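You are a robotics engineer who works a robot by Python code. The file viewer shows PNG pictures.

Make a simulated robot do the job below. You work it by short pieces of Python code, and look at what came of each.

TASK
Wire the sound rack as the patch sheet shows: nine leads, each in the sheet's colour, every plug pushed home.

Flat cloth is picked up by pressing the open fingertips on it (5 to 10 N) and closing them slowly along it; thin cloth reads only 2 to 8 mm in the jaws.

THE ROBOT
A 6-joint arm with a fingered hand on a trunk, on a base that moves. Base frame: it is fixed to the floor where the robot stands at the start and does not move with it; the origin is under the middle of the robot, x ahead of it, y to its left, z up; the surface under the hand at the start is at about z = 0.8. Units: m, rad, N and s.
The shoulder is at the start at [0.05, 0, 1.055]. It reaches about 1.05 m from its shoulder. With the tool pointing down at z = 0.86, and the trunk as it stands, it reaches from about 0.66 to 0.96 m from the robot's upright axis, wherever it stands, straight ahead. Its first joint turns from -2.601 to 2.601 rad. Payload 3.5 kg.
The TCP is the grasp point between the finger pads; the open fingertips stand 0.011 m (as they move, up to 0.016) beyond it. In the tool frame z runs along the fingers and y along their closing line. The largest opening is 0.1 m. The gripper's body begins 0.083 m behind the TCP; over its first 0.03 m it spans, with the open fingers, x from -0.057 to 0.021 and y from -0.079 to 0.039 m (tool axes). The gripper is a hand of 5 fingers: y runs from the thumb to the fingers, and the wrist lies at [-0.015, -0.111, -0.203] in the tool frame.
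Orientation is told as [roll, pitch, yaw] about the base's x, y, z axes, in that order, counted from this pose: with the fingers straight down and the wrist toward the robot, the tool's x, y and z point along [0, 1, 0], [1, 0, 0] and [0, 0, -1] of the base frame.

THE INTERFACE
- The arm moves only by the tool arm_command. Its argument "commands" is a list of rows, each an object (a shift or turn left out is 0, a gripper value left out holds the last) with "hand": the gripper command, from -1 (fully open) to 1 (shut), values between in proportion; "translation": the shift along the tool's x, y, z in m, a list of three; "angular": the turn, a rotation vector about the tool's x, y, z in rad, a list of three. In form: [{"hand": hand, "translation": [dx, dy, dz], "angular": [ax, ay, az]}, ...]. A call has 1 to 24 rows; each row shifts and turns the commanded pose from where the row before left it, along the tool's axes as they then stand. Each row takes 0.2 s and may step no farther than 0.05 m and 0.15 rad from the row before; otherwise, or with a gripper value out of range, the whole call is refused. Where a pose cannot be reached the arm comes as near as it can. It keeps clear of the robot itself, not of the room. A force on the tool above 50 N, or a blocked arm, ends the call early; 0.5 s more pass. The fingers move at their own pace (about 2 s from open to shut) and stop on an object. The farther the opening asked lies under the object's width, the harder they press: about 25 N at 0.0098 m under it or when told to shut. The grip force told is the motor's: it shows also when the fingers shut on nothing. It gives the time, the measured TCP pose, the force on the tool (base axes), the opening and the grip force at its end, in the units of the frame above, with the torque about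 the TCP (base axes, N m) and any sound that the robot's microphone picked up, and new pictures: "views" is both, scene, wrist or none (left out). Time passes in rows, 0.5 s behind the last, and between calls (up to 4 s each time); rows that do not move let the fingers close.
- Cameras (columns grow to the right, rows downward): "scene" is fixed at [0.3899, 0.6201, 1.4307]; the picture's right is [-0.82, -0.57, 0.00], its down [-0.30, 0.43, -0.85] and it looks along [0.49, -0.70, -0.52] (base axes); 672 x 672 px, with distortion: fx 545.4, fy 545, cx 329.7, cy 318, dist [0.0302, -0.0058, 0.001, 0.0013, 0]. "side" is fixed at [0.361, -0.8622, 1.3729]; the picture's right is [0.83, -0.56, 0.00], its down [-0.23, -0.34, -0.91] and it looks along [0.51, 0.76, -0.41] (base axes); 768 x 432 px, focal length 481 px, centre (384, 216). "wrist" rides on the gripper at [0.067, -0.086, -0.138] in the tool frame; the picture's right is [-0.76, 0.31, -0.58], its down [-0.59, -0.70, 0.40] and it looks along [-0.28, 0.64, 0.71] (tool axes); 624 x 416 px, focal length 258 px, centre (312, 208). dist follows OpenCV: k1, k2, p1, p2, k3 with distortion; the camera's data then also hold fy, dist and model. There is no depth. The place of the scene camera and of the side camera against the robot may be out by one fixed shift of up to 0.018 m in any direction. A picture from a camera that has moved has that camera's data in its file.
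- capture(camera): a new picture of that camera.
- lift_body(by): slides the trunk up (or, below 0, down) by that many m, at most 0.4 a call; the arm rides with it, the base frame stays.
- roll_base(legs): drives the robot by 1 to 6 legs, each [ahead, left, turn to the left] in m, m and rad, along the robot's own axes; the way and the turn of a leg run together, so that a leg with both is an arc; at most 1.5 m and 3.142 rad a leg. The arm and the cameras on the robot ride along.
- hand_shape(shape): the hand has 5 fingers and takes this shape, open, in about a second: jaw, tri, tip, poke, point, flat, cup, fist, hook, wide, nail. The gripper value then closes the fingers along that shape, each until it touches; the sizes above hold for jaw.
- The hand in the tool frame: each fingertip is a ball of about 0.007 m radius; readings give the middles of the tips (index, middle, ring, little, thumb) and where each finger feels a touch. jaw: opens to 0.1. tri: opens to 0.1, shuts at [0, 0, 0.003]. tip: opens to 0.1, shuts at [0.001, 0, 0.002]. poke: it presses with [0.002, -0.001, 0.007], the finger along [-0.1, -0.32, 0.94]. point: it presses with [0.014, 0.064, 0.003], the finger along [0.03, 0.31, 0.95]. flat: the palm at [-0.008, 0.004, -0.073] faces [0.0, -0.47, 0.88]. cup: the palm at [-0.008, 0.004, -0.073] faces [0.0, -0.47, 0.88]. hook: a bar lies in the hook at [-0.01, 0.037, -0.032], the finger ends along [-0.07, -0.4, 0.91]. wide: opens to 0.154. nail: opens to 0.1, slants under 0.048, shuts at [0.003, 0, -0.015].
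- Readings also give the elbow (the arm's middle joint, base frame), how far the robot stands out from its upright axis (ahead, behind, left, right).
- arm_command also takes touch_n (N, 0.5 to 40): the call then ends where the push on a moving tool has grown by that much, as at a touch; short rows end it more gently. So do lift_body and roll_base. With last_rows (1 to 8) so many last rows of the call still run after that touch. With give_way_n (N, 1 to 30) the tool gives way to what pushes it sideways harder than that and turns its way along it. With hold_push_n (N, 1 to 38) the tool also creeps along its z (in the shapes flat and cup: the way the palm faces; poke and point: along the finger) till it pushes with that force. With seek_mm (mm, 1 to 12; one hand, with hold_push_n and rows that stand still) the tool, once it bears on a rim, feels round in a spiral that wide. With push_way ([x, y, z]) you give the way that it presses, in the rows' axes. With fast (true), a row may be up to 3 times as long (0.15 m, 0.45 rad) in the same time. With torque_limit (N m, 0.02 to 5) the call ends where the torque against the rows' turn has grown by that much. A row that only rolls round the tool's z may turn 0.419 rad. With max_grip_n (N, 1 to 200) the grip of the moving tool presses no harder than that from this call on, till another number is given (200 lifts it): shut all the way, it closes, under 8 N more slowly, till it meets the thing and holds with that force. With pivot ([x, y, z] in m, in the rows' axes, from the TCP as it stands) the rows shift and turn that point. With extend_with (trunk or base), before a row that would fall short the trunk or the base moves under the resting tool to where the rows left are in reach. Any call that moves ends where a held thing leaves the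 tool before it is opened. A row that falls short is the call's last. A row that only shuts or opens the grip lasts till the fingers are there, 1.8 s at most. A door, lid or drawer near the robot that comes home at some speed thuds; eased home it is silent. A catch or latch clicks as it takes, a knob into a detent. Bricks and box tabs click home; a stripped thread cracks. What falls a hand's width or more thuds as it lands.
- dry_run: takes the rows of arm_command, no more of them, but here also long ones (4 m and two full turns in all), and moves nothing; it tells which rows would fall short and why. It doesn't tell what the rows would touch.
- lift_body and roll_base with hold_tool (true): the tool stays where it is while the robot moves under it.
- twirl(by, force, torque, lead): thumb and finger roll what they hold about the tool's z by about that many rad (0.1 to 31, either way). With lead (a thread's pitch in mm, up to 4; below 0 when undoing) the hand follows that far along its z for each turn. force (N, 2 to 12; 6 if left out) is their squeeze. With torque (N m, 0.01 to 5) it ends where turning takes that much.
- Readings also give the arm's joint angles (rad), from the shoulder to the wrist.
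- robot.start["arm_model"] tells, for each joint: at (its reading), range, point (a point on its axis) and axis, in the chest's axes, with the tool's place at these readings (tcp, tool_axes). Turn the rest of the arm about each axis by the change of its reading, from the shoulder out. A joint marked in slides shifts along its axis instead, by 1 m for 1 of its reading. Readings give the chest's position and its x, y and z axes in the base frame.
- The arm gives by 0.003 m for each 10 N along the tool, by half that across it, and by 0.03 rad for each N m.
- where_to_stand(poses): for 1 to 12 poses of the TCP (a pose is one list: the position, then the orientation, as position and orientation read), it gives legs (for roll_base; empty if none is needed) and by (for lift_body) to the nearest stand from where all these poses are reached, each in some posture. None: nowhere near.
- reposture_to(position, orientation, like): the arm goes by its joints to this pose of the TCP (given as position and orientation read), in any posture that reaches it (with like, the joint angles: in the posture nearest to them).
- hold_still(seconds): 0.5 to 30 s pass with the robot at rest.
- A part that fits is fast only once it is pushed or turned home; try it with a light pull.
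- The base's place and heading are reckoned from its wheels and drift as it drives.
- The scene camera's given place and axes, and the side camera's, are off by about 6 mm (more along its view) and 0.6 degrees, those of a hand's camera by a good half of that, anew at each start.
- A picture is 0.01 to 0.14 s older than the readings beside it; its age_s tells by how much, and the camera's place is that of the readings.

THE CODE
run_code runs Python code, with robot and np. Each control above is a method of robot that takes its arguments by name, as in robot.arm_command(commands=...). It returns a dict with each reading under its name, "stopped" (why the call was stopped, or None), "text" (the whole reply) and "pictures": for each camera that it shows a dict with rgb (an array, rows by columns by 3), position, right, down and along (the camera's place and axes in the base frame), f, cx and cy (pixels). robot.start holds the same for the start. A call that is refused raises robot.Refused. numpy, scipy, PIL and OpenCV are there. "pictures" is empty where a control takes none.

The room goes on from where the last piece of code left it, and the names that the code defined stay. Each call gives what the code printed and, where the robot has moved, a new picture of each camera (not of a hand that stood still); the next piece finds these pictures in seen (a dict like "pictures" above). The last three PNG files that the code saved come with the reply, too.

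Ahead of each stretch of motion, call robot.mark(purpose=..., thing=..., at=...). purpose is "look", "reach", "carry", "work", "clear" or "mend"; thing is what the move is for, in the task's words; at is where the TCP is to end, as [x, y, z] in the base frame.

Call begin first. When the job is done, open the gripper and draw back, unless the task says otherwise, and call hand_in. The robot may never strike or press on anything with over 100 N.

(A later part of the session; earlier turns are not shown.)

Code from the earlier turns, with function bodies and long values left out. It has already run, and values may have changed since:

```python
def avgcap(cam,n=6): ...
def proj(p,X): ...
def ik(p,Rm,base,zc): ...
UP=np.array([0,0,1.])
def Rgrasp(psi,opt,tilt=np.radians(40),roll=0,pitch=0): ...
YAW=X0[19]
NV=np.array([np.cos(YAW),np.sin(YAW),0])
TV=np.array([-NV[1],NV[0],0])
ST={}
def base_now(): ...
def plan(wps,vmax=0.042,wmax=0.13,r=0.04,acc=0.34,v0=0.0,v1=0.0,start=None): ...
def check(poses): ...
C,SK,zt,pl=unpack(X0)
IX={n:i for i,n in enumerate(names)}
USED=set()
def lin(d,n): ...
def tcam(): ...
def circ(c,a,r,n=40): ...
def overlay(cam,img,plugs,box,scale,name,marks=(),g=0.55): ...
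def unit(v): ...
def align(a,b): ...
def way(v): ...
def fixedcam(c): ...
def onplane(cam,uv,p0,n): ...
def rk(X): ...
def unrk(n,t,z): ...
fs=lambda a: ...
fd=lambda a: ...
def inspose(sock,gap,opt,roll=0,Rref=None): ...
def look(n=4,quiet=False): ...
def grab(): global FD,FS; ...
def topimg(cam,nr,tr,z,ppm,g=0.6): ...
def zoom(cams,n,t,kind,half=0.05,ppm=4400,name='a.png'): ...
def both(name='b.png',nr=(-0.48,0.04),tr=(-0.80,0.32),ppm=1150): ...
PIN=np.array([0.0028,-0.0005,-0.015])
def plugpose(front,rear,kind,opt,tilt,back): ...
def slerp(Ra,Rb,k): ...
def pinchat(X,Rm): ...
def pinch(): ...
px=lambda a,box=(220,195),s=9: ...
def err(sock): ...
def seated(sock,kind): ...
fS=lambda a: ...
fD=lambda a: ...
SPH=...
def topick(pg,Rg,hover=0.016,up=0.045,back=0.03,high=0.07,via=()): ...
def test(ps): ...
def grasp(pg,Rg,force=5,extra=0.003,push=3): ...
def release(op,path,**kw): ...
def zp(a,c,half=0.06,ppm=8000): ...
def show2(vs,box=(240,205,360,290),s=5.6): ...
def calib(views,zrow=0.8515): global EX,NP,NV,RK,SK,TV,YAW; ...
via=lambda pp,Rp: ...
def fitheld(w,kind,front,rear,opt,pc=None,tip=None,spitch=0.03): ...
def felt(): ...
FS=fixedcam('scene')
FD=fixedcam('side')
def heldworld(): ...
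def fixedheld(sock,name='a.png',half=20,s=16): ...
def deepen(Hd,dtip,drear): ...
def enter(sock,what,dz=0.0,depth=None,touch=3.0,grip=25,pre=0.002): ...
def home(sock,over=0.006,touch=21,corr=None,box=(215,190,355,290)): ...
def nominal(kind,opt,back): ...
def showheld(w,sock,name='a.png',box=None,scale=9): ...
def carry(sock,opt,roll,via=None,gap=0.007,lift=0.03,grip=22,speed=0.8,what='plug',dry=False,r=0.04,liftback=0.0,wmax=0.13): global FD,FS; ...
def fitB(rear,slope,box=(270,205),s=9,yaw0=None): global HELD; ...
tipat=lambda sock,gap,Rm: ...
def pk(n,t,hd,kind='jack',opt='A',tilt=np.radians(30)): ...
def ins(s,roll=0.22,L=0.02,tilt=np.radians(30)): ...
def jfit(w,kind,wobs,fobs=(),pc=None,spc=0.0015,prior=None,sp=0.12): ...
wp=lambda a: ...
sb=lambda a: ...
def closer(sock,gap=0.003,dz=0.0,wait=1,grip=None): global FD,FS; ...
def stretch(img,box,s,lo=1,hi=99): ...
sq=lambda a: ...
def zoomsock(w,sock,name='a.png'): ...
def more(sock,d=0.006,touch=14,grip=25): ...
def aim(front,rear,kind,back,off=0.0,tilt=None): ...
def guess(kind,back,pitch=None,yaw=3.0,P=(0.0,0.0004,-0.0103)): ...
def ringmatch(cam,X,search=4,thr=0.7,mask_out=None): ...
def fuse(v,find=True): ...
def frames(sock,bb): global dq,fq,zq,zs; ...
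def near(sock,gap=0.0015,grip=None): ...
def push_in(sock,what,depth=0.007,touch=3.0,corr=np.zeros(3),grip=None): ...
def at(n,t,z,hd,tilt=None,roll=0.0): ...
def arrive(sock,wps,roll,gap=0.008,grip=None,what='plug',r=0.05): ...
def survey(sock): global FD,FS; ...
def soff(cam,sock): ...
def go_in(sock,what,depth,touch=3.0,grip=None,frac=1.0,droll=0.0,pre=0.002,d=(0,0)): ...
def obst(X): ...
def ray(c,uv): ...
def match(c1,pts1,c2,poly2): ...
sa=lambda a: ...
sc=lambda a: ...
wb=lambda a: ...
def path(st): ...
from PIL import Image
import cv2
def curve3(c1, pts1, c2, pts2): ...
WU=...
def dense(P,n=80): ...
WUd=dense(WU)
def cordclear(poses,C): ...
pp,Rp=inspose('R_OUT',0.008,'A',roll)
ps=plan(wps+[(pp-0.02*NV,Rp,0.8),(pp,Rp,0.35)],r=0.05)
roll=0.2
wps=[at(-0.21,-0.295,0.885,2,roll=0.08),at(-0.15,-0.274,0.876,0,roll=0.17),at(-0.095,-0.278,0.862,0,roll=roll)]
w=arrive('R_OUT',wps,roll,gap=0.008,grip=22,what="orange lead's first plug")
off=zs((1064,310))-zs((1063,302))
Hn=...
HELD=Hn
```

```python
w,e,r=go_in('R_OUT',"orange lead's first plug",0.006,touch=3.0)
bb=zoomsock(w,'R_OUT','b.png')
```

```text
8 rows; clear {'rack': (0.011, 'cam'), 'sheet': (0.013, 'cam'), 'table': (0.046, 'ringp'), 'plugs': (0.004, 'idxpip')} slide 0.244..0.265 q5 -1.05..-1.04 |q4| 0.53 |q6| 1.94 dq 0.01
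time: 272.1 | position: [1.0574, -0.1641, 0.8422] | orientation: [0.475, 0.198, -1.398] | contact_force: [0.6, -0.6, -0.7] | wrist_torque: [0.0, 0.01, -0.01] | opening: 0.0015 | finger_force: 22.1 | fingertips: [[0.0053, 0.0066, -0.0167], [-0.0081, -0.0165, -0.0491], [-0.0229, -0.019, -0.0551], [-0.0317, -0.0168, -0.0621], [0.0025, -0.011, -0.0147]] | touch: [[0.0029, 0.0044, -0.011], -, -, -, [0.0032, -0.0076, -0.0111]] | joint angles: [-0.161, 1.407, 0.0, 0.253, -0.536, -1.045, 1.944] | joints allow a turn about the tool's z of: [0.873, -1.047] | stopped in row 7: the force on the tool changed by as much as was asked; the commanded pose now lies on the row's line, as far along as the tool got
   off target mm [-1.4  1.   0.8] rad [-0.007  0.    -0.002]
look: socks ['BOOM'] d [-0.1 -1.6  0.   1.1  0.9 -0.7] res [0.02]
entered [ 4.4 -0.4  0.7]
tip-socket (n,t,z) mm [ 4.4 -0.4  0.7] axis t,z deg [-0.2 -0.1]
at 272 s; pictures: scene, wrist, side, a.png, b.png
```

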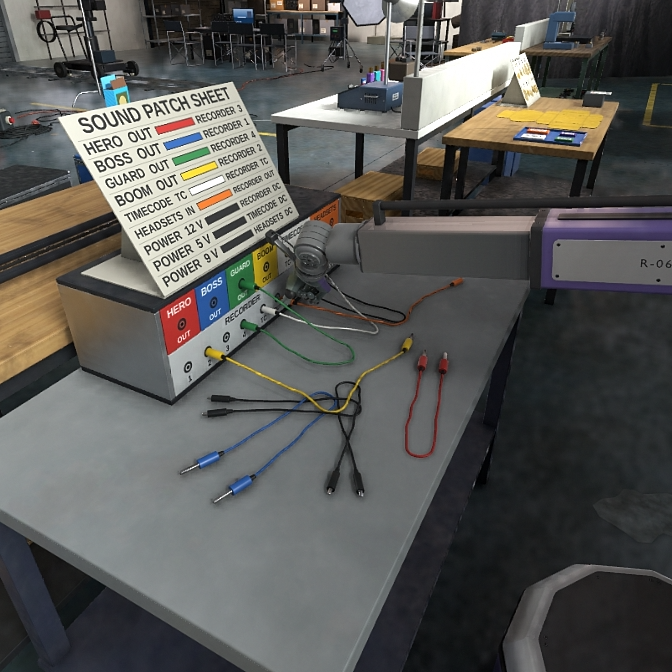

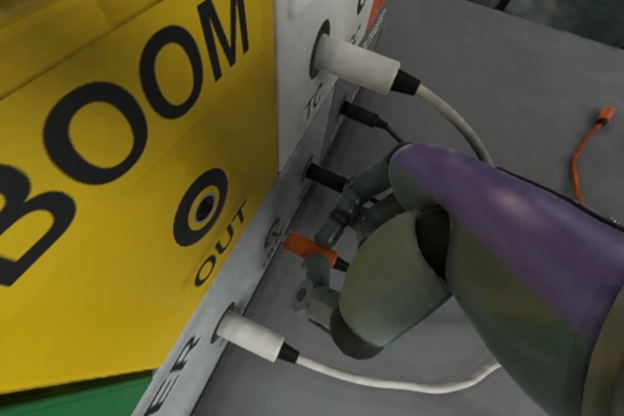

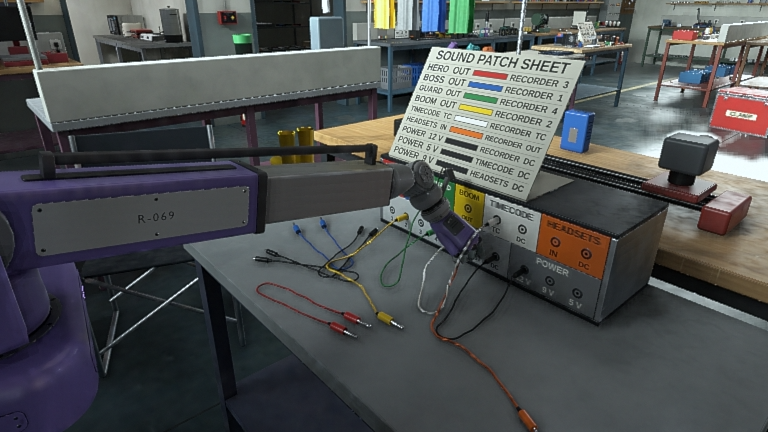

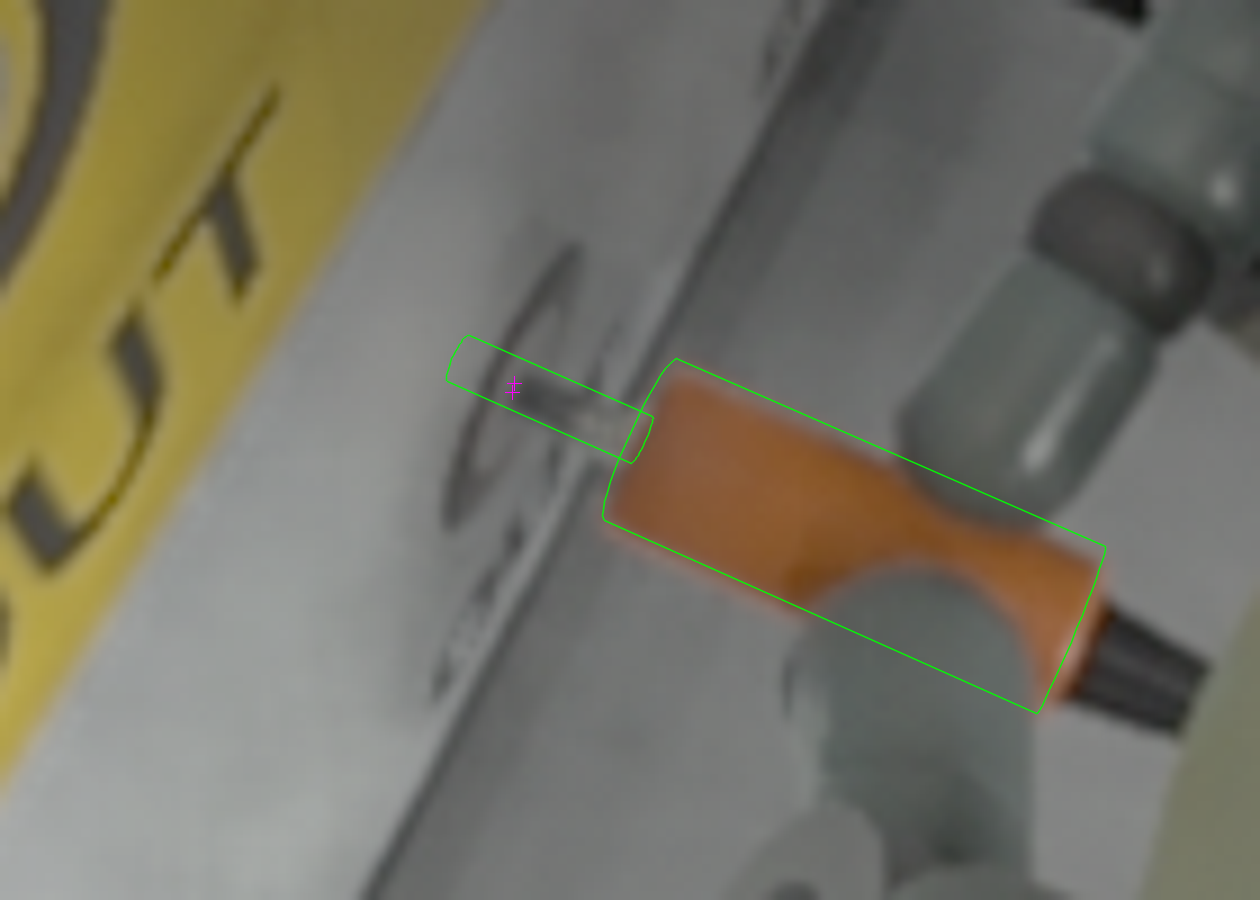

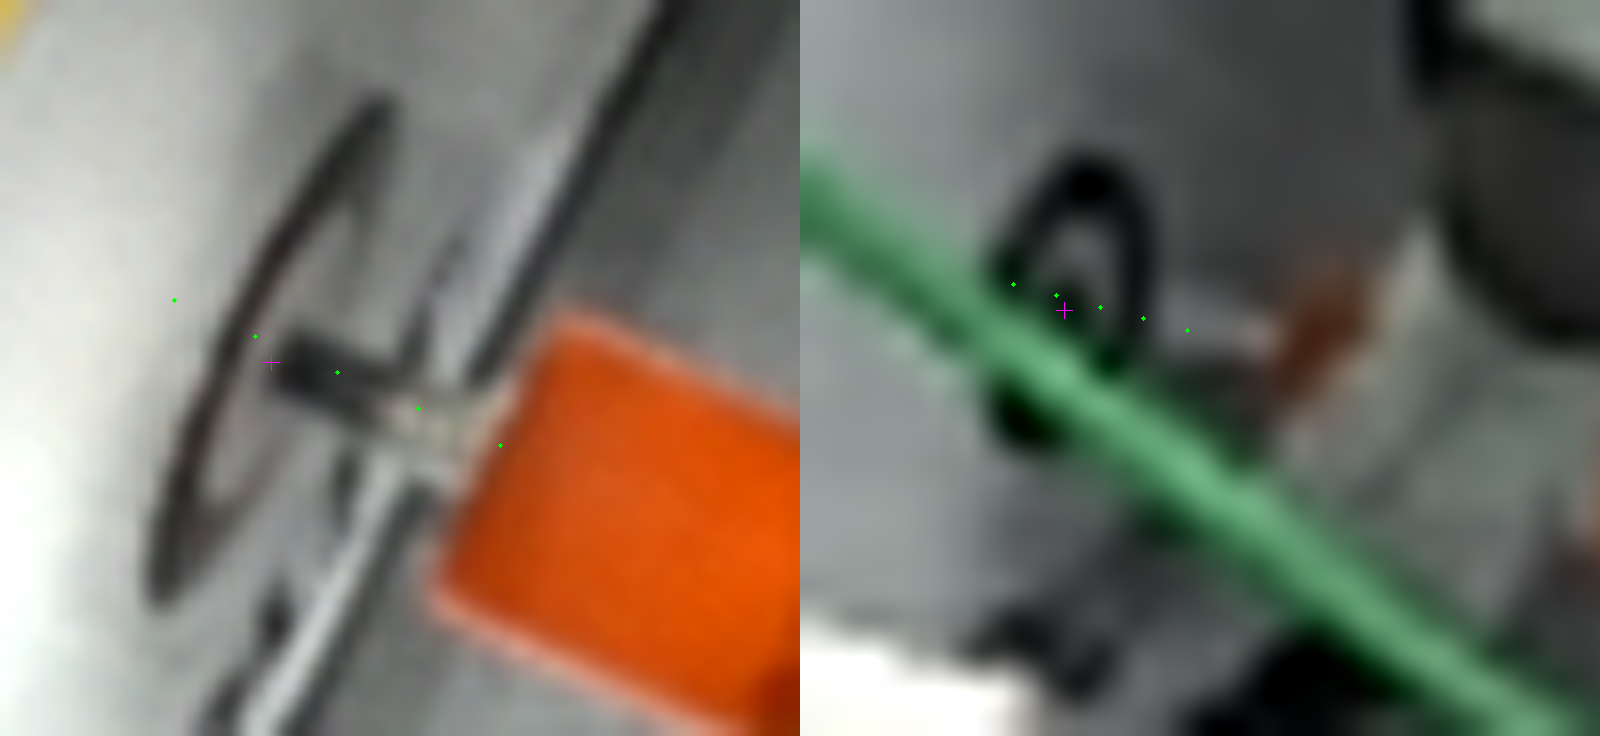

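```python
w,r=home('R_OUT',over=0.008,touch=20); print(USED)
```

```text
time: 273.4 | position: [1.0696, -0.1615, 0.8416] | orientation: [0.476, 0.2, -1.4] | contact_force: [-14.0, -1.1, -0.3] | wrist_torque: [0.04, -0.13, -0.04] | opening: 0.0017 | finger_force: 25.2 | fingertips: [[0.0034, 0.0076, -0.0161], [-0.0081, -0.0165, -0.0491], [-0.0229, -0.019, -0.0551], [-0.0317, -0.0168, -0.0621], [0.0017, -0.0107, -0.0139]] | touch: [[0.0006, 0.0055, -0.0102], -, -, -, [0.001, -0.0064, -0.0109]] | joint angles: [-0.159, 1.41, 0.0, 0.265, -0.536, -1.049, 1.943] | joints allow a turn about the tool's z of: [0.698, -1.047] | heard: snap
   off target mm [-5.2  2.2 -0.4] rad [ 0.001 -0.002 -0.002]
look: socks [] d [-0.2 -0.3  0.7 -0.8  0.  -0.3] res []
tip-socket [16.9  1.8  0.8]
{'R2', 'R_OUT', 'R4', 'GUARD', 'R_DC', 'R_TC', 'TC_TC', 'P12'}
at 273 s; pictures: scene, wrist, side, a.png
```

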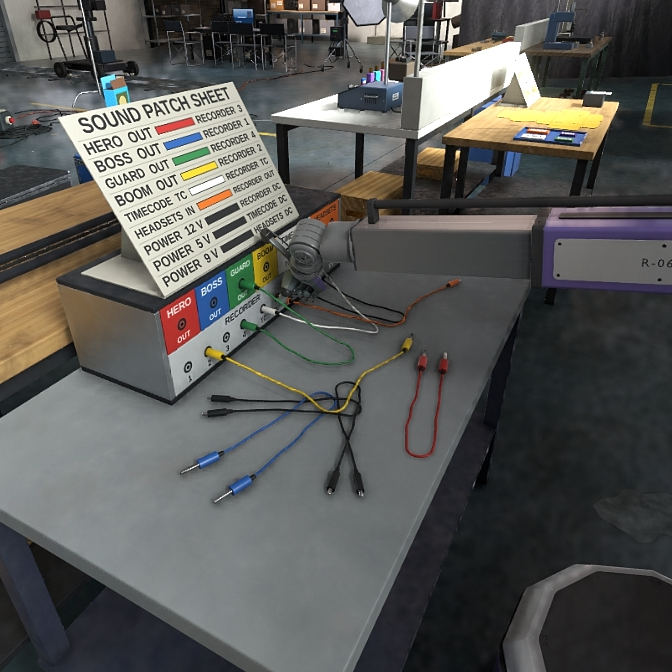

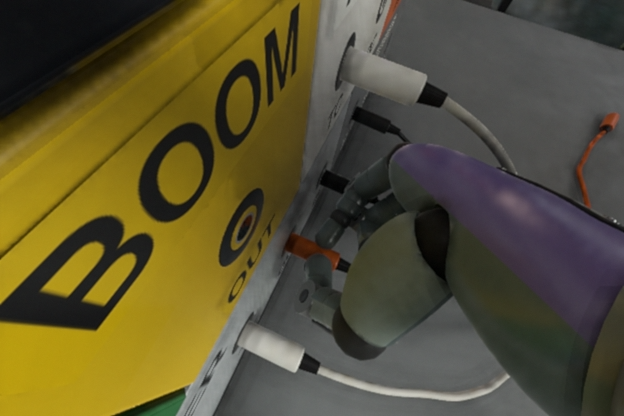

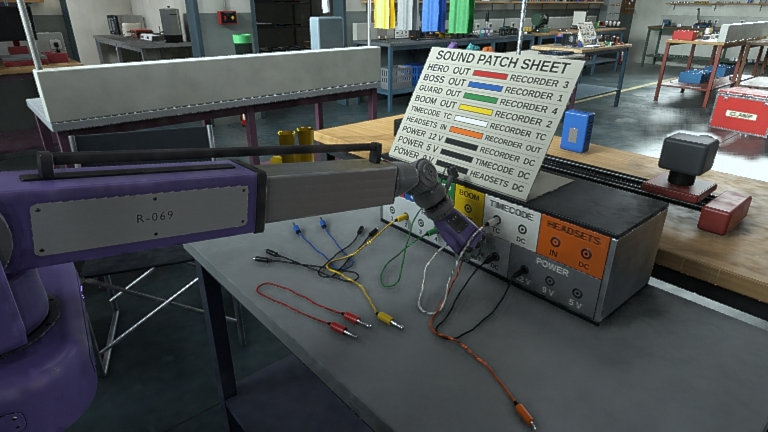

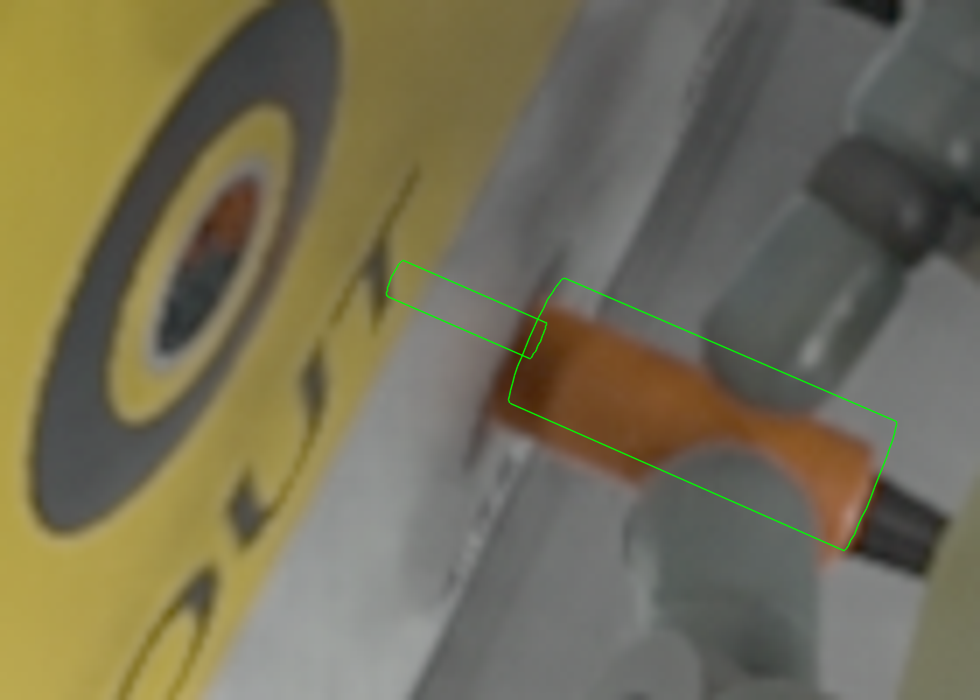

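```python
grab(); both('b.png')
c_=zoom([FS,FD],-0.295,-0.315,'jack',0.07,5500)
```

```text
at 273 s; pictures: b.png, a.png
```

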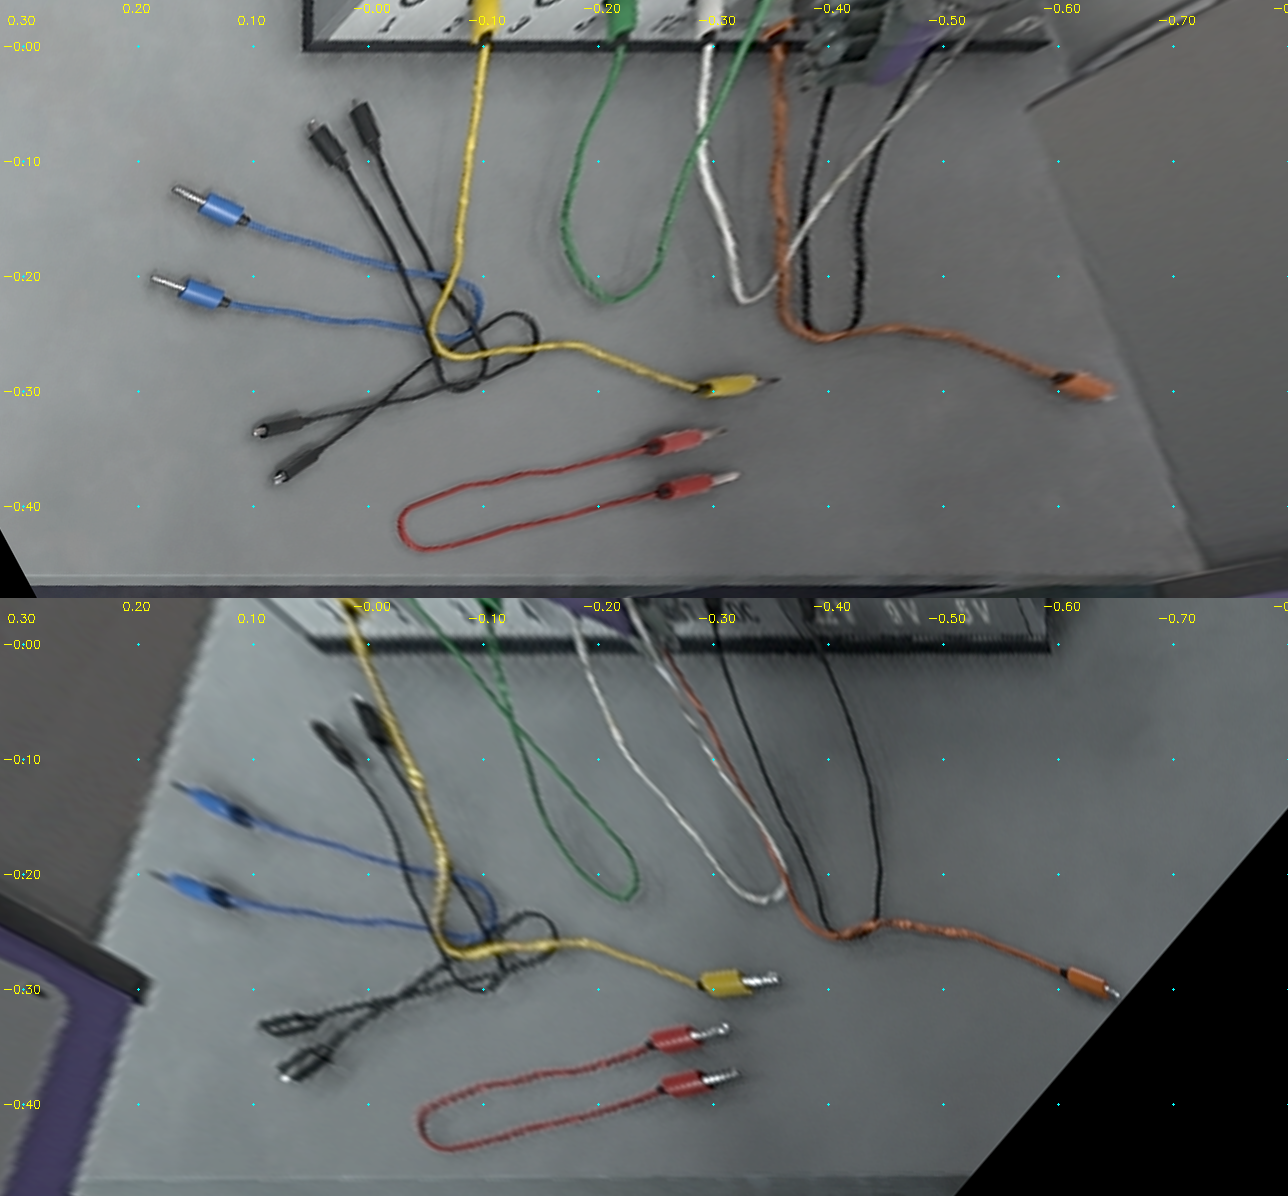

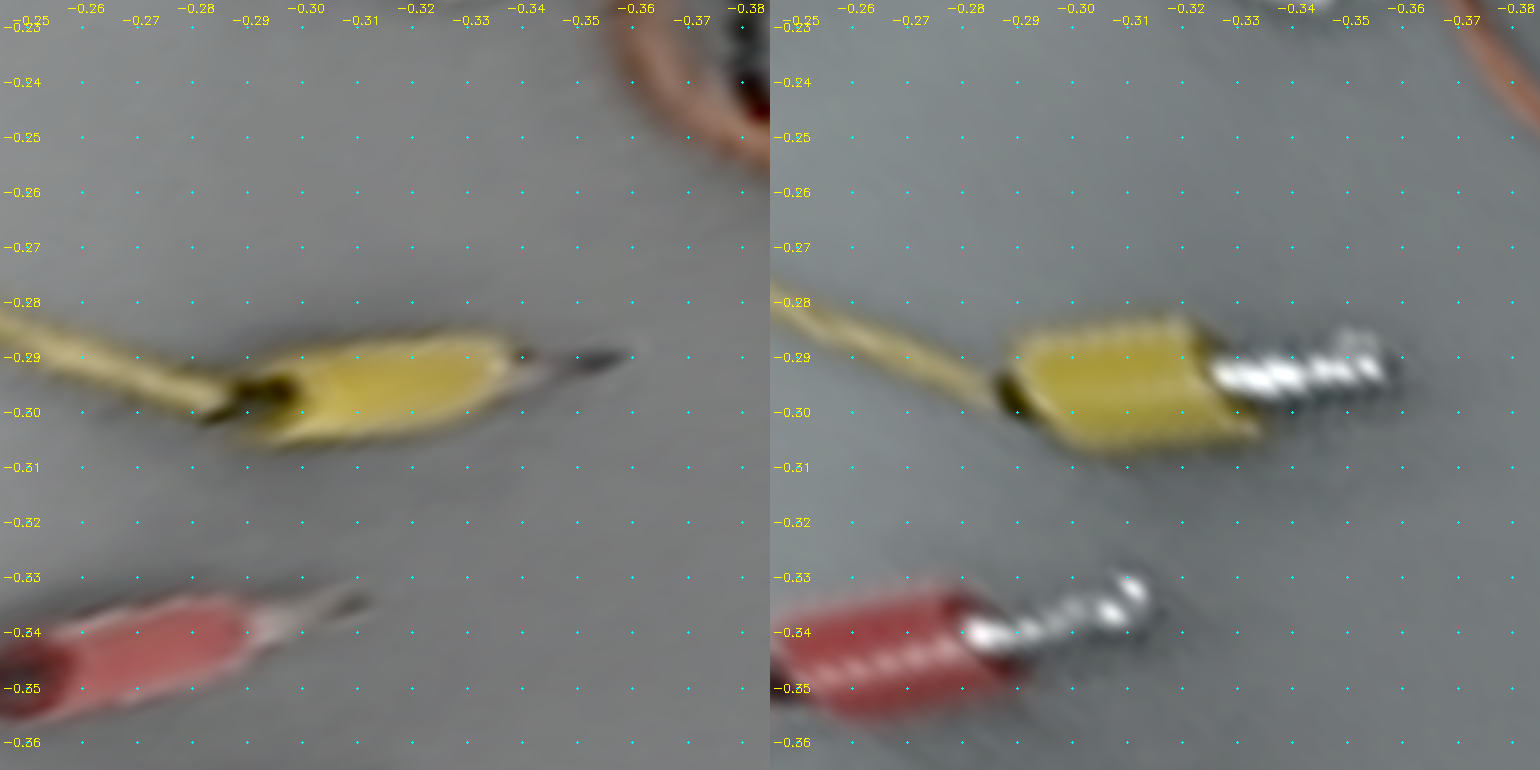

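```python
TILT=np.radians(22)
pg,Rg=aim((-0.2934,-0.3275),(-0.2967,-0.2955),'jack',0.021)
SKIP='R_OUT'
p0,R0=ST['p'].copy(),ST['R'].copy()
def path_y(st):
    p0,R0=st
    return plan([(p0+0.022*UP-0.02*NV+0.002*TV,R0,0.5),at(-0.11,-0.272,0.895,0,24,0.12),at(-0.22,-0.275,0.905,-35,22,0.03),(pg+0.065*UP,Rg),(pg+0.016*UP,Rg,0.6)],start=st,r=0.05)
ps=path_y((p0,R0)); Q=check(ps+[(pg,Rg)]); print(Q[-1])
for q in ps: print(rk(q[0]+q[1]@PIN).round(3),cordclear([q],WUd))
check(ps[:6])
check([inspose('BOOM',g,'A',0.1) for g in (0.03,-0.03)])
```

```text
20 rows; clear {'rack': (0.022, 'cam'), 'sheet': (0.023, 'cam'), 'table': (0.001, 'thumbip'), 'plugs': (0.003, 'idxk')} slide 0.168..0.259 q5 -2.04..-1.06 |q4| 0.68 |q6| 3.14 dq 6.19
[-0.1765  1.3101  0.      0.2127 -0.3638 -1.9543 -3.0876]
[-0.027 -0.288  0.864] (np.float64(0.0084), 'idxk', 0)
[-0.042 -0.286  0.876] (np.float64(0.0034), 'idxk', 0)
[-0.065 -0.281  0.884] (np.float64(0.0099), 'idxpip', 0)
[-0.1   -0.275  0.892] (np.float64(0.0131), 'idxpip', 0)
[-0.127 -0.274  0.896] (np.float64(0.0363), 'idxpip', 0)
[-0.148 -0.273  0.898] (np.float64(0.0521), 'idxdip', 0)
[-0.17  -0.274  0.901] (np.float64(0.0697), 'idxdip', 0)
[-0.192 -0.275  0.902] (np.float64(0.0799), 'tips', 0)
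[-0.213 -0.278  0.9  ] (np.float64(0.0869), 'tips', 0)
[-0.227 -0.281  0.898] (np.float64(0.0837), 'tips', 0)
[-0.239 -0.284  0.896] (np.float64(0.0811), 'tips', 0)
[-0.251 -0.288  0.892] (np.float64(0.0791), 'tips', 0)
[-0.262 -0.292  0.888] (np.float64(0.0774), 'tips', 0)
[-0.271 -0.296  0.883] (np.float64(0.0765), 'tips', 0)
[-0.279 -0.3    0.877] (np.float64(0.0758), 'tips', 0)
[-0.285 -0.302  0.872] (np.float64(0.0716), 'thumbip', 0)
[-0.295 -0.306  0.856] (np.float64(0.0594), 'thumbip', 0)
[-0.296 -0.307  0.834] (np.float64(0.0448), 'thumbip', 0)
[-0.296 -0.307  0.824] (np.float64(0.0399), 'thumbip', 0)
6 rows; clear {'rack': (0.022, 'cam'), 'sheet': (0.023, 'cam'), 'table': (0.054, 'ringp'), 'plugs': (0.003, 'idxk')} slide 0.177..0.259 q5 -1.35..-1.06 |q4| 0.67 |q6| 2.17 dq 0.11
2 rows; clear {'rack': (0.002, 'idxdip'), 'sheet': (0.018, 'idxk'), 'table': (0.137, 'ringp'), 'plugs': (0.025, 'idxpip')} slide 0.215..0.274 q5 -1.18..-1.18 |q4| 0.63 |q6| 1.95 dq 0.06
at 273 s; pictures: none, as the robot has not moved
```

```python
for j in robot.start['arm_model']['joints'] if isinstance(robot.start['arm_model'],dict) and 'joints' in robot.start['arm_model'] else [robot.start['arm_model']]: print(j)
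base,zc=base_now(); print(base,zc, rk(np.r_[base[:2],0.8]), np.degrees(YAW))
def Q1(pose,b=None,z=None):
    q=ik(pose[0],pose[1],base if b is None else b,zc if z is None else z).copy()
    if q[6]<-2.0: q[6]+=2*np.pi
    return q.round(2)
for tilt in (18,22):
  for hd in (-84,-78,-72,-66):
    print(tilt,hd,Q1(at(-0.2956,-0.3066,0.808,hd,tilt)),Q1(at(-0.2956,-0.3066,0.86,hd,tilt)))
```

```text
{'at': [0.35203, 2.18445, 0.0, 0.24557, 0.20909, -1.56888, -0.28588], 'range': [[-2.56563, 2.56563], [0.66323, 2.40855], [0.0, 0.0], [0.0, 0.33161], [-2.86234, 2.86234], [-2.00713, 2.00713], [-3.00197, 3.00197]], 'point': [[0.0493, -0.0002, -0.1296], [0.0492, -0.0002, 0.0004], [0.3253, -0.1017, 0.2079], [0.529, -0.1767, 0.361], [0.529, -0.1767, 0.361], [0.6057, -0.2049, 0.4186], [0.6449, -0.2049, 0.3667]], 'axis': [[0.0008, 0.0002, -1.0], [-0.3449, -0.9386, -0.0004], [0.0, 0.0, 0.0], [0.7669, -0.2821, 0.5764], [0.7669, -0.2821, 0.5764], [-0.2251, -0.9594, -0.17], [0.6024, 0.0001, -0.7982]], 'slides': [False, False, False, True, False, False, False], 'tcp': [0.7171, -0.1898, 0.2158], 'tool_axes': [[0.0001, 1.0, 0.0002], [1.0, -0.0001, 0.0008], [0.0008, 0.0002, -1.0]]}
[0.1744, -0.2203, np.float64(-0.005299950375169707)] 1.1547 [-0.9118 -0.2368  0.8   ] 6.877660493562681
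18 -84 [-0.16  1.32  0.    0.21 -0.32 -1.95  3.15] [-0.16  1.39  0.    0.2  -0.33 -2.02  3.13]
18 -78 [-0.17  1.31  0.    0.2  -0.37 -1.92  3.07] [-0.17  1.39  0.    0.19 -0.38 -1.99  3.04]
18 -72 [-0.19  1.31  0.    0.19 -0.42 -1.88  2.99] [-0.19  1.39  0.    0.18 -0.43 -1.95  2.95]
18 -66 [-0.2   1.31  0.    0.18 -0.47 -1.84  2.9 ] [-0.2   1.38  0.    0.17 -0.48 -1.91  2.87]
22 -84 [-0.18  1.31  0.    0.21 -0.36 -1.95  3.19] [-0.18  1.38  0.    0.2  -0.38 -2.02  3.16]
22 -78 [-0.19  1.31  0.    0.2  -0.42 -1.92  3.11] [-0.19  1.38  0.    0.19 -0.43 -1.98  3.08]
22 -72 [-0.21  1.3   0.    0.19 -0.47 -1.88  3.03] [-0.21  1.38  0.    0.18 -0.48 -1.94  2.99]
22 -66 [-0.22  1.3   0.    0.18 -0.51 -1.83  2.95] [-0.22  1.37  0.    0.17 -0.53 -1.9   2.91]
at 273 s; pictures: none, as the robot has not moved
```

```python
print({k:v for k,v in ST.items() if 'stand' in k or 'out' in k})
def okq(q,m=0.02):
    return 0.008<q[3]<0.325 and abs(q[5])<2.007-m and abs(q[6])<3.0-m and abs(q[4])<2.8
def insP(sock,kind,tilt,roll,gap):
    R_=Rgrasp(YAW+np.radians(2.5),'A',np.radians(tilt),roll=roll); return SK[IX[sock]]-(0.021+gap)*NV-R_@PIN,R_
T={'Y':[at(-0.2956,-0.3066,z,-82,22) for z in (0.808,0.83)],
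 'BOOM':[insP('BOOM','jack',22,0.1,g) for g in (-0.008,0.1)],
 'bB1':[at(-0.331,0.072,z,102,24) for z in (0.808,0.88)],'bB2':[at(-0.363,0.055,z,125,24) for z in (0.808,0.88)],
 'bA1':[at(-0.072,0.001,z,20,24) for z in (0.808,0.88)],'bA2':[at(-0.09,0.035,z,35,24) for z in (0.808,0.88)],
 'P5':[insP('P5','dc',24,0.15,g) for g in (-0.008,0.1)],'P9':[insP('P9','dc',24,0.15,g) for g in (-0.008,0.1)],
 'HSDC':[insP('HS_DC','dc',22,0.1,g) for g in (-0.008,0.1)],'HSIN':[insP('HS_IN','dc',22,0.1,g) for g in (-0.008,0.1)],
 'O2':[at(-0.295,-0.62,z,-108,22) for z in (0.808,0.83)],
 'red1':[at(-0.345,-0.263,z,-75,26) for z in (0.808,0.83)],
 'blue1':[at(-0.143,0.123,z,65,26) for z in (0.808,0.86)],'blue2':[at(-0.215,0.14,z,72,26) for z in (0.808,0.86)],
 'R1':[insP('R1','jack',27,0.2,g) for g in (-0.008,0.1)],'HERO':[insP('HERO','jack',22,0.1,g) for g in (-0.008,0.1)]}
for zc_ in (1.1547,1.21):
  for bn in (-0.95,-0.91,-0.87,-0.83):
    for bt in (-0.237,-0.15,-0.10,-0.05,0.0):
        b=list(unrk(bn,bt,0)[:2])+[0.0]
        print(zc_,bn,bt,'fails:',[k for k,v in T.items() if not all(okq(ik(p,R_,b,zc_)) for p,R_ in v)])
```

```text
{'stands out': [0.902, 0.342, 0.317, 0.319], "joints allow a turn about the tool's z of": [0.698, -1.047], 'out of reach, approached as far as the arm can': 'row 1 (row 1: joint 3 at its end (1 is at the shoulder); short by 0.003 m and 0.017 rad)'}
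1.1547 -0.95 -0.237 fails: ['Y', 'P5', 'P9', 'HSDC', 'HSIN', 'O2', 'red1', 'R1', 'HERO']
1.1547 -0.95 -0.15 fails: ['Y', 'P5', 'P9', 'HSDC', 'HSIN', 'O2', 'red1', 'R1', 'HERO']
1.1547 -0.95 -0.1 fails: ['P5', 'P9', 'HSDC', 'HSIN', 'O2', 'red1', 'R1', 'HERO']
1.1547 -0.95 -0.05 fails: ['BOOM', 'P5', 'P9', 'HSDC', 'HSIN', 'O2', 'HERO']
1.1547 -0.95 0.0 fails: ['BOOM', 'P5', 'P9', 'HSDC', 'HSIN', 'O2']
1.1547 -0.91 -0.237 fails: ['Y', 'O2', 'red1', 'R1', 'HERO']
1.1547 -0.91 -0.15 fails: ['Y', 'bB1', 'bB2', 'P5', 'HSDC', 'O2', 'red1']
1.1547 -0.91 -0.1 fails: ['bB1', 'bB2', 'P5', 'P9', 'HSDC', 'HSIN', 'O2', 'red1']
1.1547 -0.91 -0.05 fails: ['bB1', 'bB2', 'P5', 'P9', 'HSDC', 'HSIN', 'O2']
1.1547 -0.91 0.0 fails: ['bB1', 'bB2', 'P5', 'P9', 'HSDC', 'HSIN', 'O2']
1.1547 -0.87 -0.237 fails: ['Y', 'bB1', 'bB2', 'O2', 'red1']
1.1547 -0.87 -0.15 fails: ['Y', 'bB1', 'bB2', 'O2', 'red1']
1.1547 -0.87 -0.1 fails: ['bB1', 'bB2', 'O2', 'red1']
1.1547 -0.87 -0.05 fails: ['bB1', 'bB2', 'P5', 'HSDC', 'O2']
1.1547 -0.87 0.0 fails: ['bB1', 'bB2', 'P5', 'P9', 'HSDC', 'HSIN', 'O2']
1.1547 -0.83 -0.237 fails: ['Y', 'bB1', 'bB2', 'O2', 'red1']
1.1547 -0.83 -0.15 fails: ['Y', 'bB1', 'bB2', 'red1']
1.1547 -0.83 -0.1 fails: ['bB1', 'bB2', 'red1', 'blue2']
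1.1547 -0.83 -0.05 fails: ['bB1', 'bB2', 'O2', 'blue2']
1.1547 -0.83 0.0 fails: ['bB1', 'bB2', 'P5', 'HSDC', 'O2', 'blue2']
1.21 -0.95 -0.237 fails: ['Y', 'BOOM', 'bA1', 'P5', 'P9', 'HSDC', 'HSIN', 'O2', 'red1', 'R1', 'HERO']
1.21 -0.95 -0.15 fails: ['Y', 'P5', 'P9', 'HSDC', 'HSIN', 'O2', 'red1', 'R1', 'HERO']
1.21 -0.95 -0.1 fails: ['Y', 'BOOM', 'P5', 'P9', 'HSDC', 'HSIN', 'O2', 'red1', 'R1', 'HERO']
1.21 -0.95 -0.05 fails: ['BOOM', 'P5', 'P9', 'HSDC', 'HSIN', 'O2', 'R1', 'HERO']
1.21 -0.95 0.0 fails: ['BOOM', 'P5', 'P9', 'HSDC', 'HSIN', 'O2', 'R1', 'HERO']
1.21 -0.91 -0.237 fails: ['Y', 'O2', 'red1', 'R1', 'HERO']
1.21 -0.91 -0.15 fails: ['Y', 'bB1', 'P5', 'P9', 'HSDC', 'O2', 'red1']
1.21 -0.91 -0.1 fails: ['Y', 'bB1', 'P5', 'P9', 'HSDC', 'HSIN', 'O2', 'red1']
1.21 -0.91 -0.05 fails: ['bB1', 'P5', 'P9', 'HSDC', 'HSIN', 'O2']
1.21 -0.91 0.0 fails: ['bB1', 'P5', 'P9', 'HSDC', 'HSIN', 'O2']
1.21 -0.87 -0.237 fails: ['Y', 'bB1', 'bB2', 'O2', 'red1']
1.21 -0.87 -0.15 fails: ['Y', 'bB1', 'bB2', 'O2', 'red1']
1.21 -0.87 -0.1 fails: ['Y', 'bB1', 'bB2', 'P5', 'O2', 'red1']
1.21 -0.87 -0.05 fails: ['bB1', 'bB2', 'P5', 'P9', 'HSDC', 'O2', 'red1']
1.21 -0.87 0.0 fails: ['bB1', 'bB2', 'P5', 'P9', 'HSDC', 'HSIN', 'O2']
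1.21 -0.83 -0.237 fails: ['Y', 'bB1', 'bB2', 'O2', 'red1']
1.21 -0.83 -0.15 fails: ['Y', 'bB1', 'bB2', 'O2', 'red1']
1.21 -0.83 -0.1 fails: ['Y', 'bB1', 'bB2', 'O2', 'red1']
1.21 -0.83 -0.05 fails: ['bB1', 'bB2', 'O2', 'red1']
1.21 -0.83 0.0 fails: ['bB1', 'bB2', 'P5', 'HSDC', 'O2', 'blue2']
at 273 s; pictures: none, as the robot has not moved
```

```python
FS['rgb']=avgcap('scene',24)['rgb']; FD['rgb']=avgcap('side',24)['rgb']
ims=[]
for c in (FS,FD):
    u,v=proj(c,unrk(-0.265,-0.07,0.803))[0].round().astype(int)
    im=np.clip(c['rgb'][v-40:v+40,u-40:u+40].astype(float),0,255)
    im=np.clip((im/140)**0.6*255,0,255).astype(np.uint8)
    ims.append(cv2.resize(im,None,fx=10,fy=10,interpolation=cv2.INTER_LANCZOS4))
Image.fromarray(np.hstack(ims)).save('a.png')
zoom([FS,FD],-0.345,0.065,'dc',0.06,6400,'b.png')
```

```text
at 273 s; pictures: a.png, b.png
```

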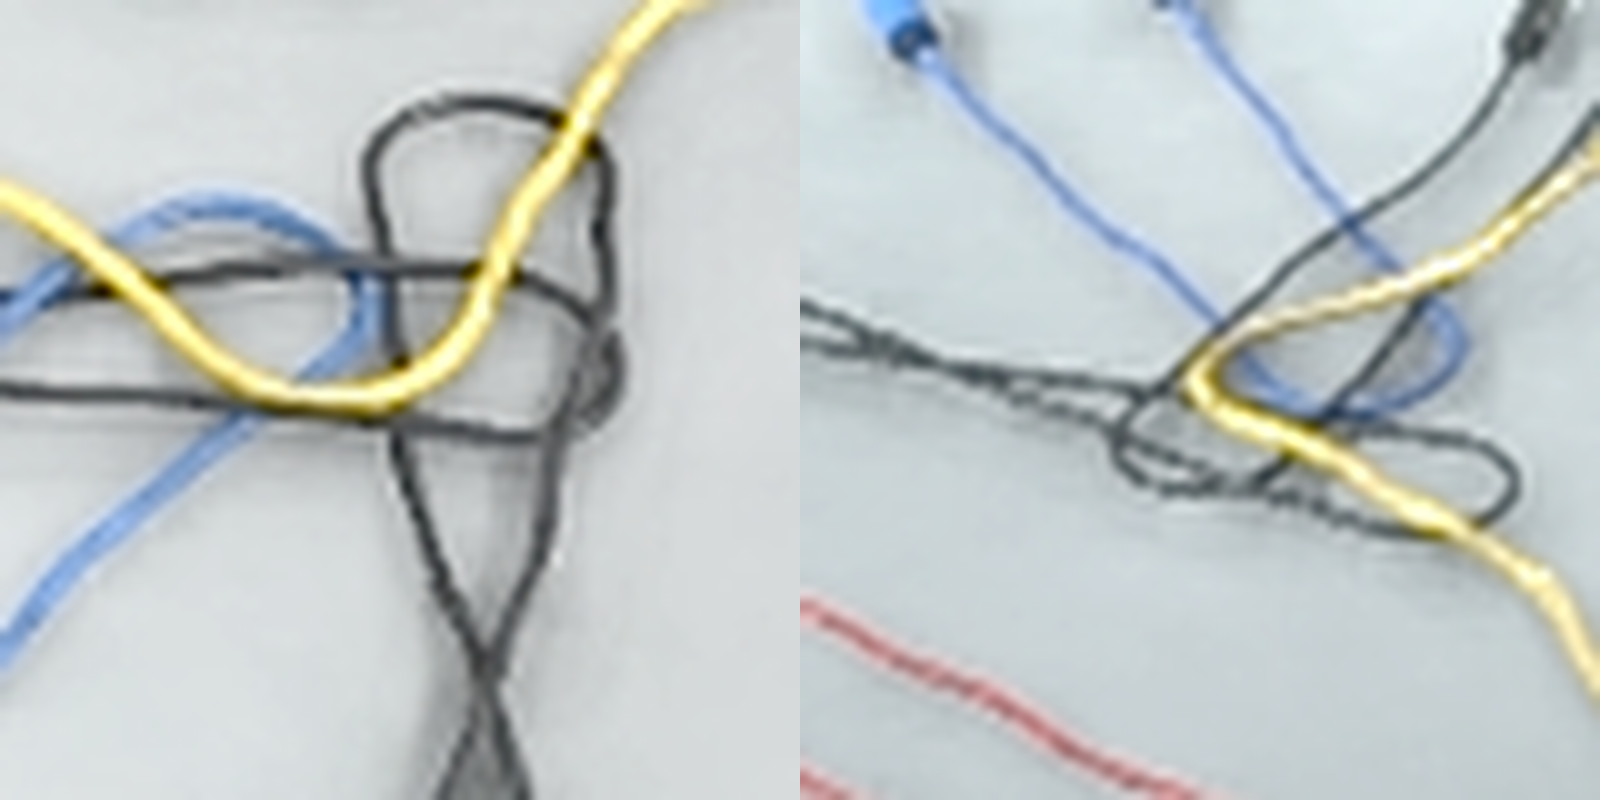

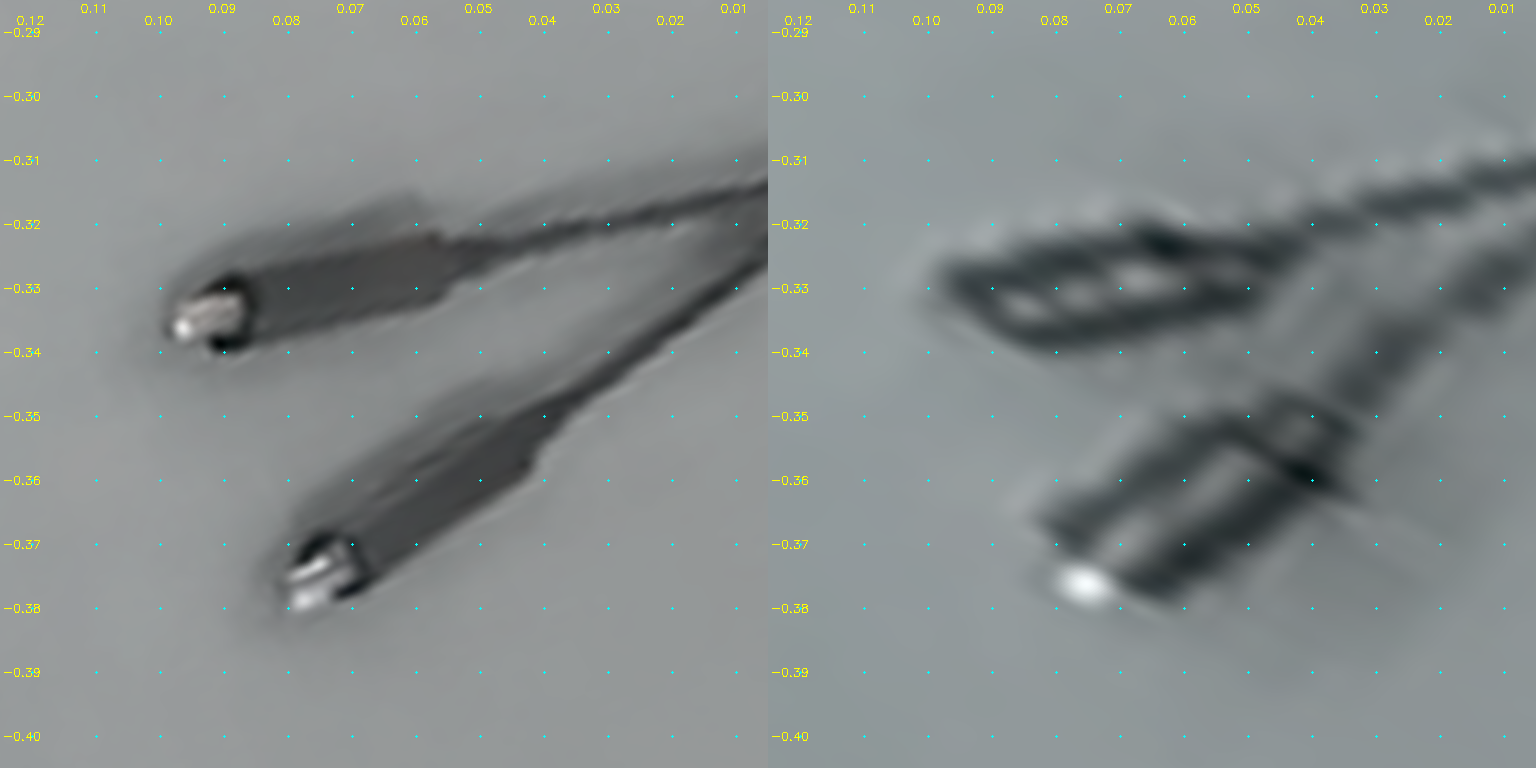

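```python
TILT=np.radians(26)
pg,Rg=aim((-0.3725,0.0725),(-0.3558,0.0466),'dc',0.021)
print(Q1((pg,Rg)),Q1((pg+0.06*UP,Rg)))
def path_b(st):
    p0,R0=st
    return plan([(p0+0.02*UP-0.022*NV+0.004*TV,R0,0.5),at(-0.11,-0.27,0.892,0,26,0.12),at(-0.20,-0.22,0.90,5,26,0.03),at(-0.24,0.02,0.89,60,26,0),(pg+0.055*UP+0.01*NV+0.015*TV,Rg),(pg+0.016*UP,Rg,0.6)],start=st,r=0.06,wmax=0.145)
ps=path_b((ST['p'],ST['R'])); Q=check(ps+[(pg,Rg)])
for q,qq in zip(ps,Q): print(rk(q[0]+q[1]@PIN).round(3),qq.round(2))
for tilt in (22,26):
  for roll in (0.1,0.2,0.28):
    print(tilt,roll); SKIP=None; check([insP('P5','dc',tilt,roll,g) for g in (0.03,-0.006)]+[insP('P9','dc',tilt,roll,g) for g in (0.03,-0.006)])
for (n,t) in ((-0.33,-0.45),(-0.37,-0.45),(-0.37,-0.52),(-0.40,-0.6),(-0.3,-0.72)):
    print(n,t,[h for h in range(-130,231,10) if not all(okq(ik(*at(n,t,z,h,22),base,zc)) for z in (0.808,0.85))])
```

```text
[-0.45  1.21  0.    0.04  0.78 -0.77 -0.55] [-0.45  1.32  0.    0.02  0.71 -0.85 -0.44]
25 rows; clear {'rack': (0.022, 'cam'), 'sheet': (0.023, 'cam'), 'table': (0.001, 'thumbip'), 'plugs': (0.006, 'idxk')} slide 0.028..0.259 q5 -1.17..-0.58 |q4| 0.78 |q6| 2.06 dq 0.28
[-0.028 -0.287  0.863] [-0.16  1.42  0.    0.26 -0.54 -1.06  1.94]
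[-0.044 -0.284  0.874] [-0.17  1.43  0.    0.24 -0.53 -1.07  1.94]
[-0.067 -0.279  0.882] [-0.19  1.43  0.    0.22 -0.57 -1.1   1.97]
[-0.103 -0.269  0.89 ] [-0.22  1.43  0.    0.19 -0.62 -1.15  2.02]
[-0.14  -0.253  0.895] [-0.26  1.43  0.    0.15 -0.67 -1.16  2.04]
[-0.174 -0.231  0.898] [-0.31  1.42  0.    0.12 -0.71 -1.17  2.06]
[-0.197 -0.201  0.898] [-0.36  1.41  0.    0.1  -0.73 -1.15  2.05]
[-0.208 -0.171  0.898] [-0.4   1.4   0.    0.08 -0.72 -1.07  1.97]
[-0.214 -0.136  0.896] [-0.43  1.4   0.    0.07 -0.7  -1.    1.88]
[-0.22  -0.101  0.895] [-0.47  1.39  0.    0.06 -0.67 -0.93  1.79]
[-0.226 -0.066  0.894] [-0.51  1.39  0.    0.06 -0.63 -0.87  1.69]
[-0.232 -0.03   0.892] [-0.54  1.38  0.    0.06 -0.58 -0.8   1.58]
[-0.244  0.     0.889] [-0.56  1.37  0.    0.05 -0.51 -0.74  1.44]
[-0.256  0.017  0.886] [-0.56  1.36  0.    0.04 -0.4  -0.67  1.26]
[-0.266  0.027  0.884] [-0.55  1.36  0.    0.04 -0.24 -0.61  1.02]
[-0.278  0.035  0.881] [-0.53  1.35  0.    0.03 -0.05 -0.58  0.75]
[-0.291  0.042  0.878] [-0.52  1.34  0.    0.03  0.15 -0.58  0.47]
[-0.305  0.049  0.874] [-0.5   1.33  0.    0.03  0.34 -0.61  0.2 ]
[-0.318  0.054  0.871] [-0.48  1.33  0.    0.03  0.49 -0.67 -0.04]
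[-0.329  0.058  0.867] [-0.47  1.32  0.    0.04  0.61 -0.74 -0.25]
[-0.337  0.061  0.863] [-0.45  1.32  0.    0.04  0.69 -0.82 -0.4 ]
[-0.351  0.064  0.853] [-0.46  1.3   0.    0.04  0.71 -0.83 -0.45]
[-0.359  0.058  0.834] [-0.45  1.26  0.    0.04  0.74 -0.8  -0.5 ]
[-0.361  0.055  0.824] [-0.45  1.24  0.    0.04  0.76 -0.79 -0.52]
22 0.1
4 rows; clear {'rack': (-0.01, 'cam'), 'sheet': (-0.008, 'cam'), 'table': (0.047, 'idxdip'), 'plugs': (0.004, 'thumbip')} slide 0.267..0.315 q5 -1.00..-0.96 |q4| 0.55 |q6| 1.68 dq 0.07
22 0.2
4 rows; clear {'rack': (-0.005, 'cam'), 'sheet': (0.004, 'cam'), 'table': (0.044, 'idxdip'), 'plugs': (0.007, 'thumbip')} slide 0.270..0.319 q5 -1.02..-0.98 |q4| 0.42 |q6| 1.62 dq 0.07
22 0.28
4 rows; clear {'rack': (-0.0, 'cam'), 'sheet': (0.016, 'cam'), 'table': (0.041, 'idxdip'), 'plugs': (0.01, 'thumbip')} slide 0.273..0.324 q5 -1.03..-1.01 |q4| 0.33 |q6| 1.58 dq 0.07
26 0.1
4 rows; clear {'rack': (-0.001, 'cam'), 'sheet': (0.002, 'cam'), 'table': (0.045, 'ringp'), 'plugs': (0.004, 'thumbip')} slide 0.257..0.305 q5 -0.94..-0.89 |q4| 0.56 |q6| 1.74 dq 0.08
26 0.2
4 rows; clear {'rack': (0.002, 'cam'), 'sheet': (0.01, 'cam'), 'table': (0.042, 'ringp'), 'plugs': (0.007, 'thumbip')} slide 0.260..0.309 q5 -0.95..-0.91 |q4| 0.43 |q6| 1.67 dq 0.08
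26 0.28
4 rows; clear {'rack': (0.005, 'cam'), 'sheet': (0.021, 'cam'), 'table': (0.04, 'ringp'), 'plugs': (0.01, 'thumbip')} slide 0.263..0.313 q5 -0.97..-0.94 |q4| 0.33 |q6| 1.63 dq 0.08
-0.33 -0.45 [-130, -120, -110, -100, -90, 0, 10, 20, 30, 40, 50, 60, 190, 200, 210, 220, 230]
-0.37 -0.45 [-130, -120, -110, -100, -90, -20, -10, 0, 10, 20, 30, 40, 50, 60, 70, 80, 190, 200, 210, 220, 230]
-0.37 -0.52 [-130, -120, -110, -100, -10, 0, 10, 20, 30, 40, 50, 60, 180, 190, 200, 210, 220, 230]
-0.4 -0.6 [-130, -120, -110, -100, -10, 0, 10, 20, 30, 40, 170, 180, 190, 200, 210, 220, 230]
-0.3 -0.72 [-130, -120, -110, -100, 120, 130, 140, 150, 160, 170, 180, 190, 200, 210, 220, 230]
at 273 s; pictures: none, as the robot has not moved
```

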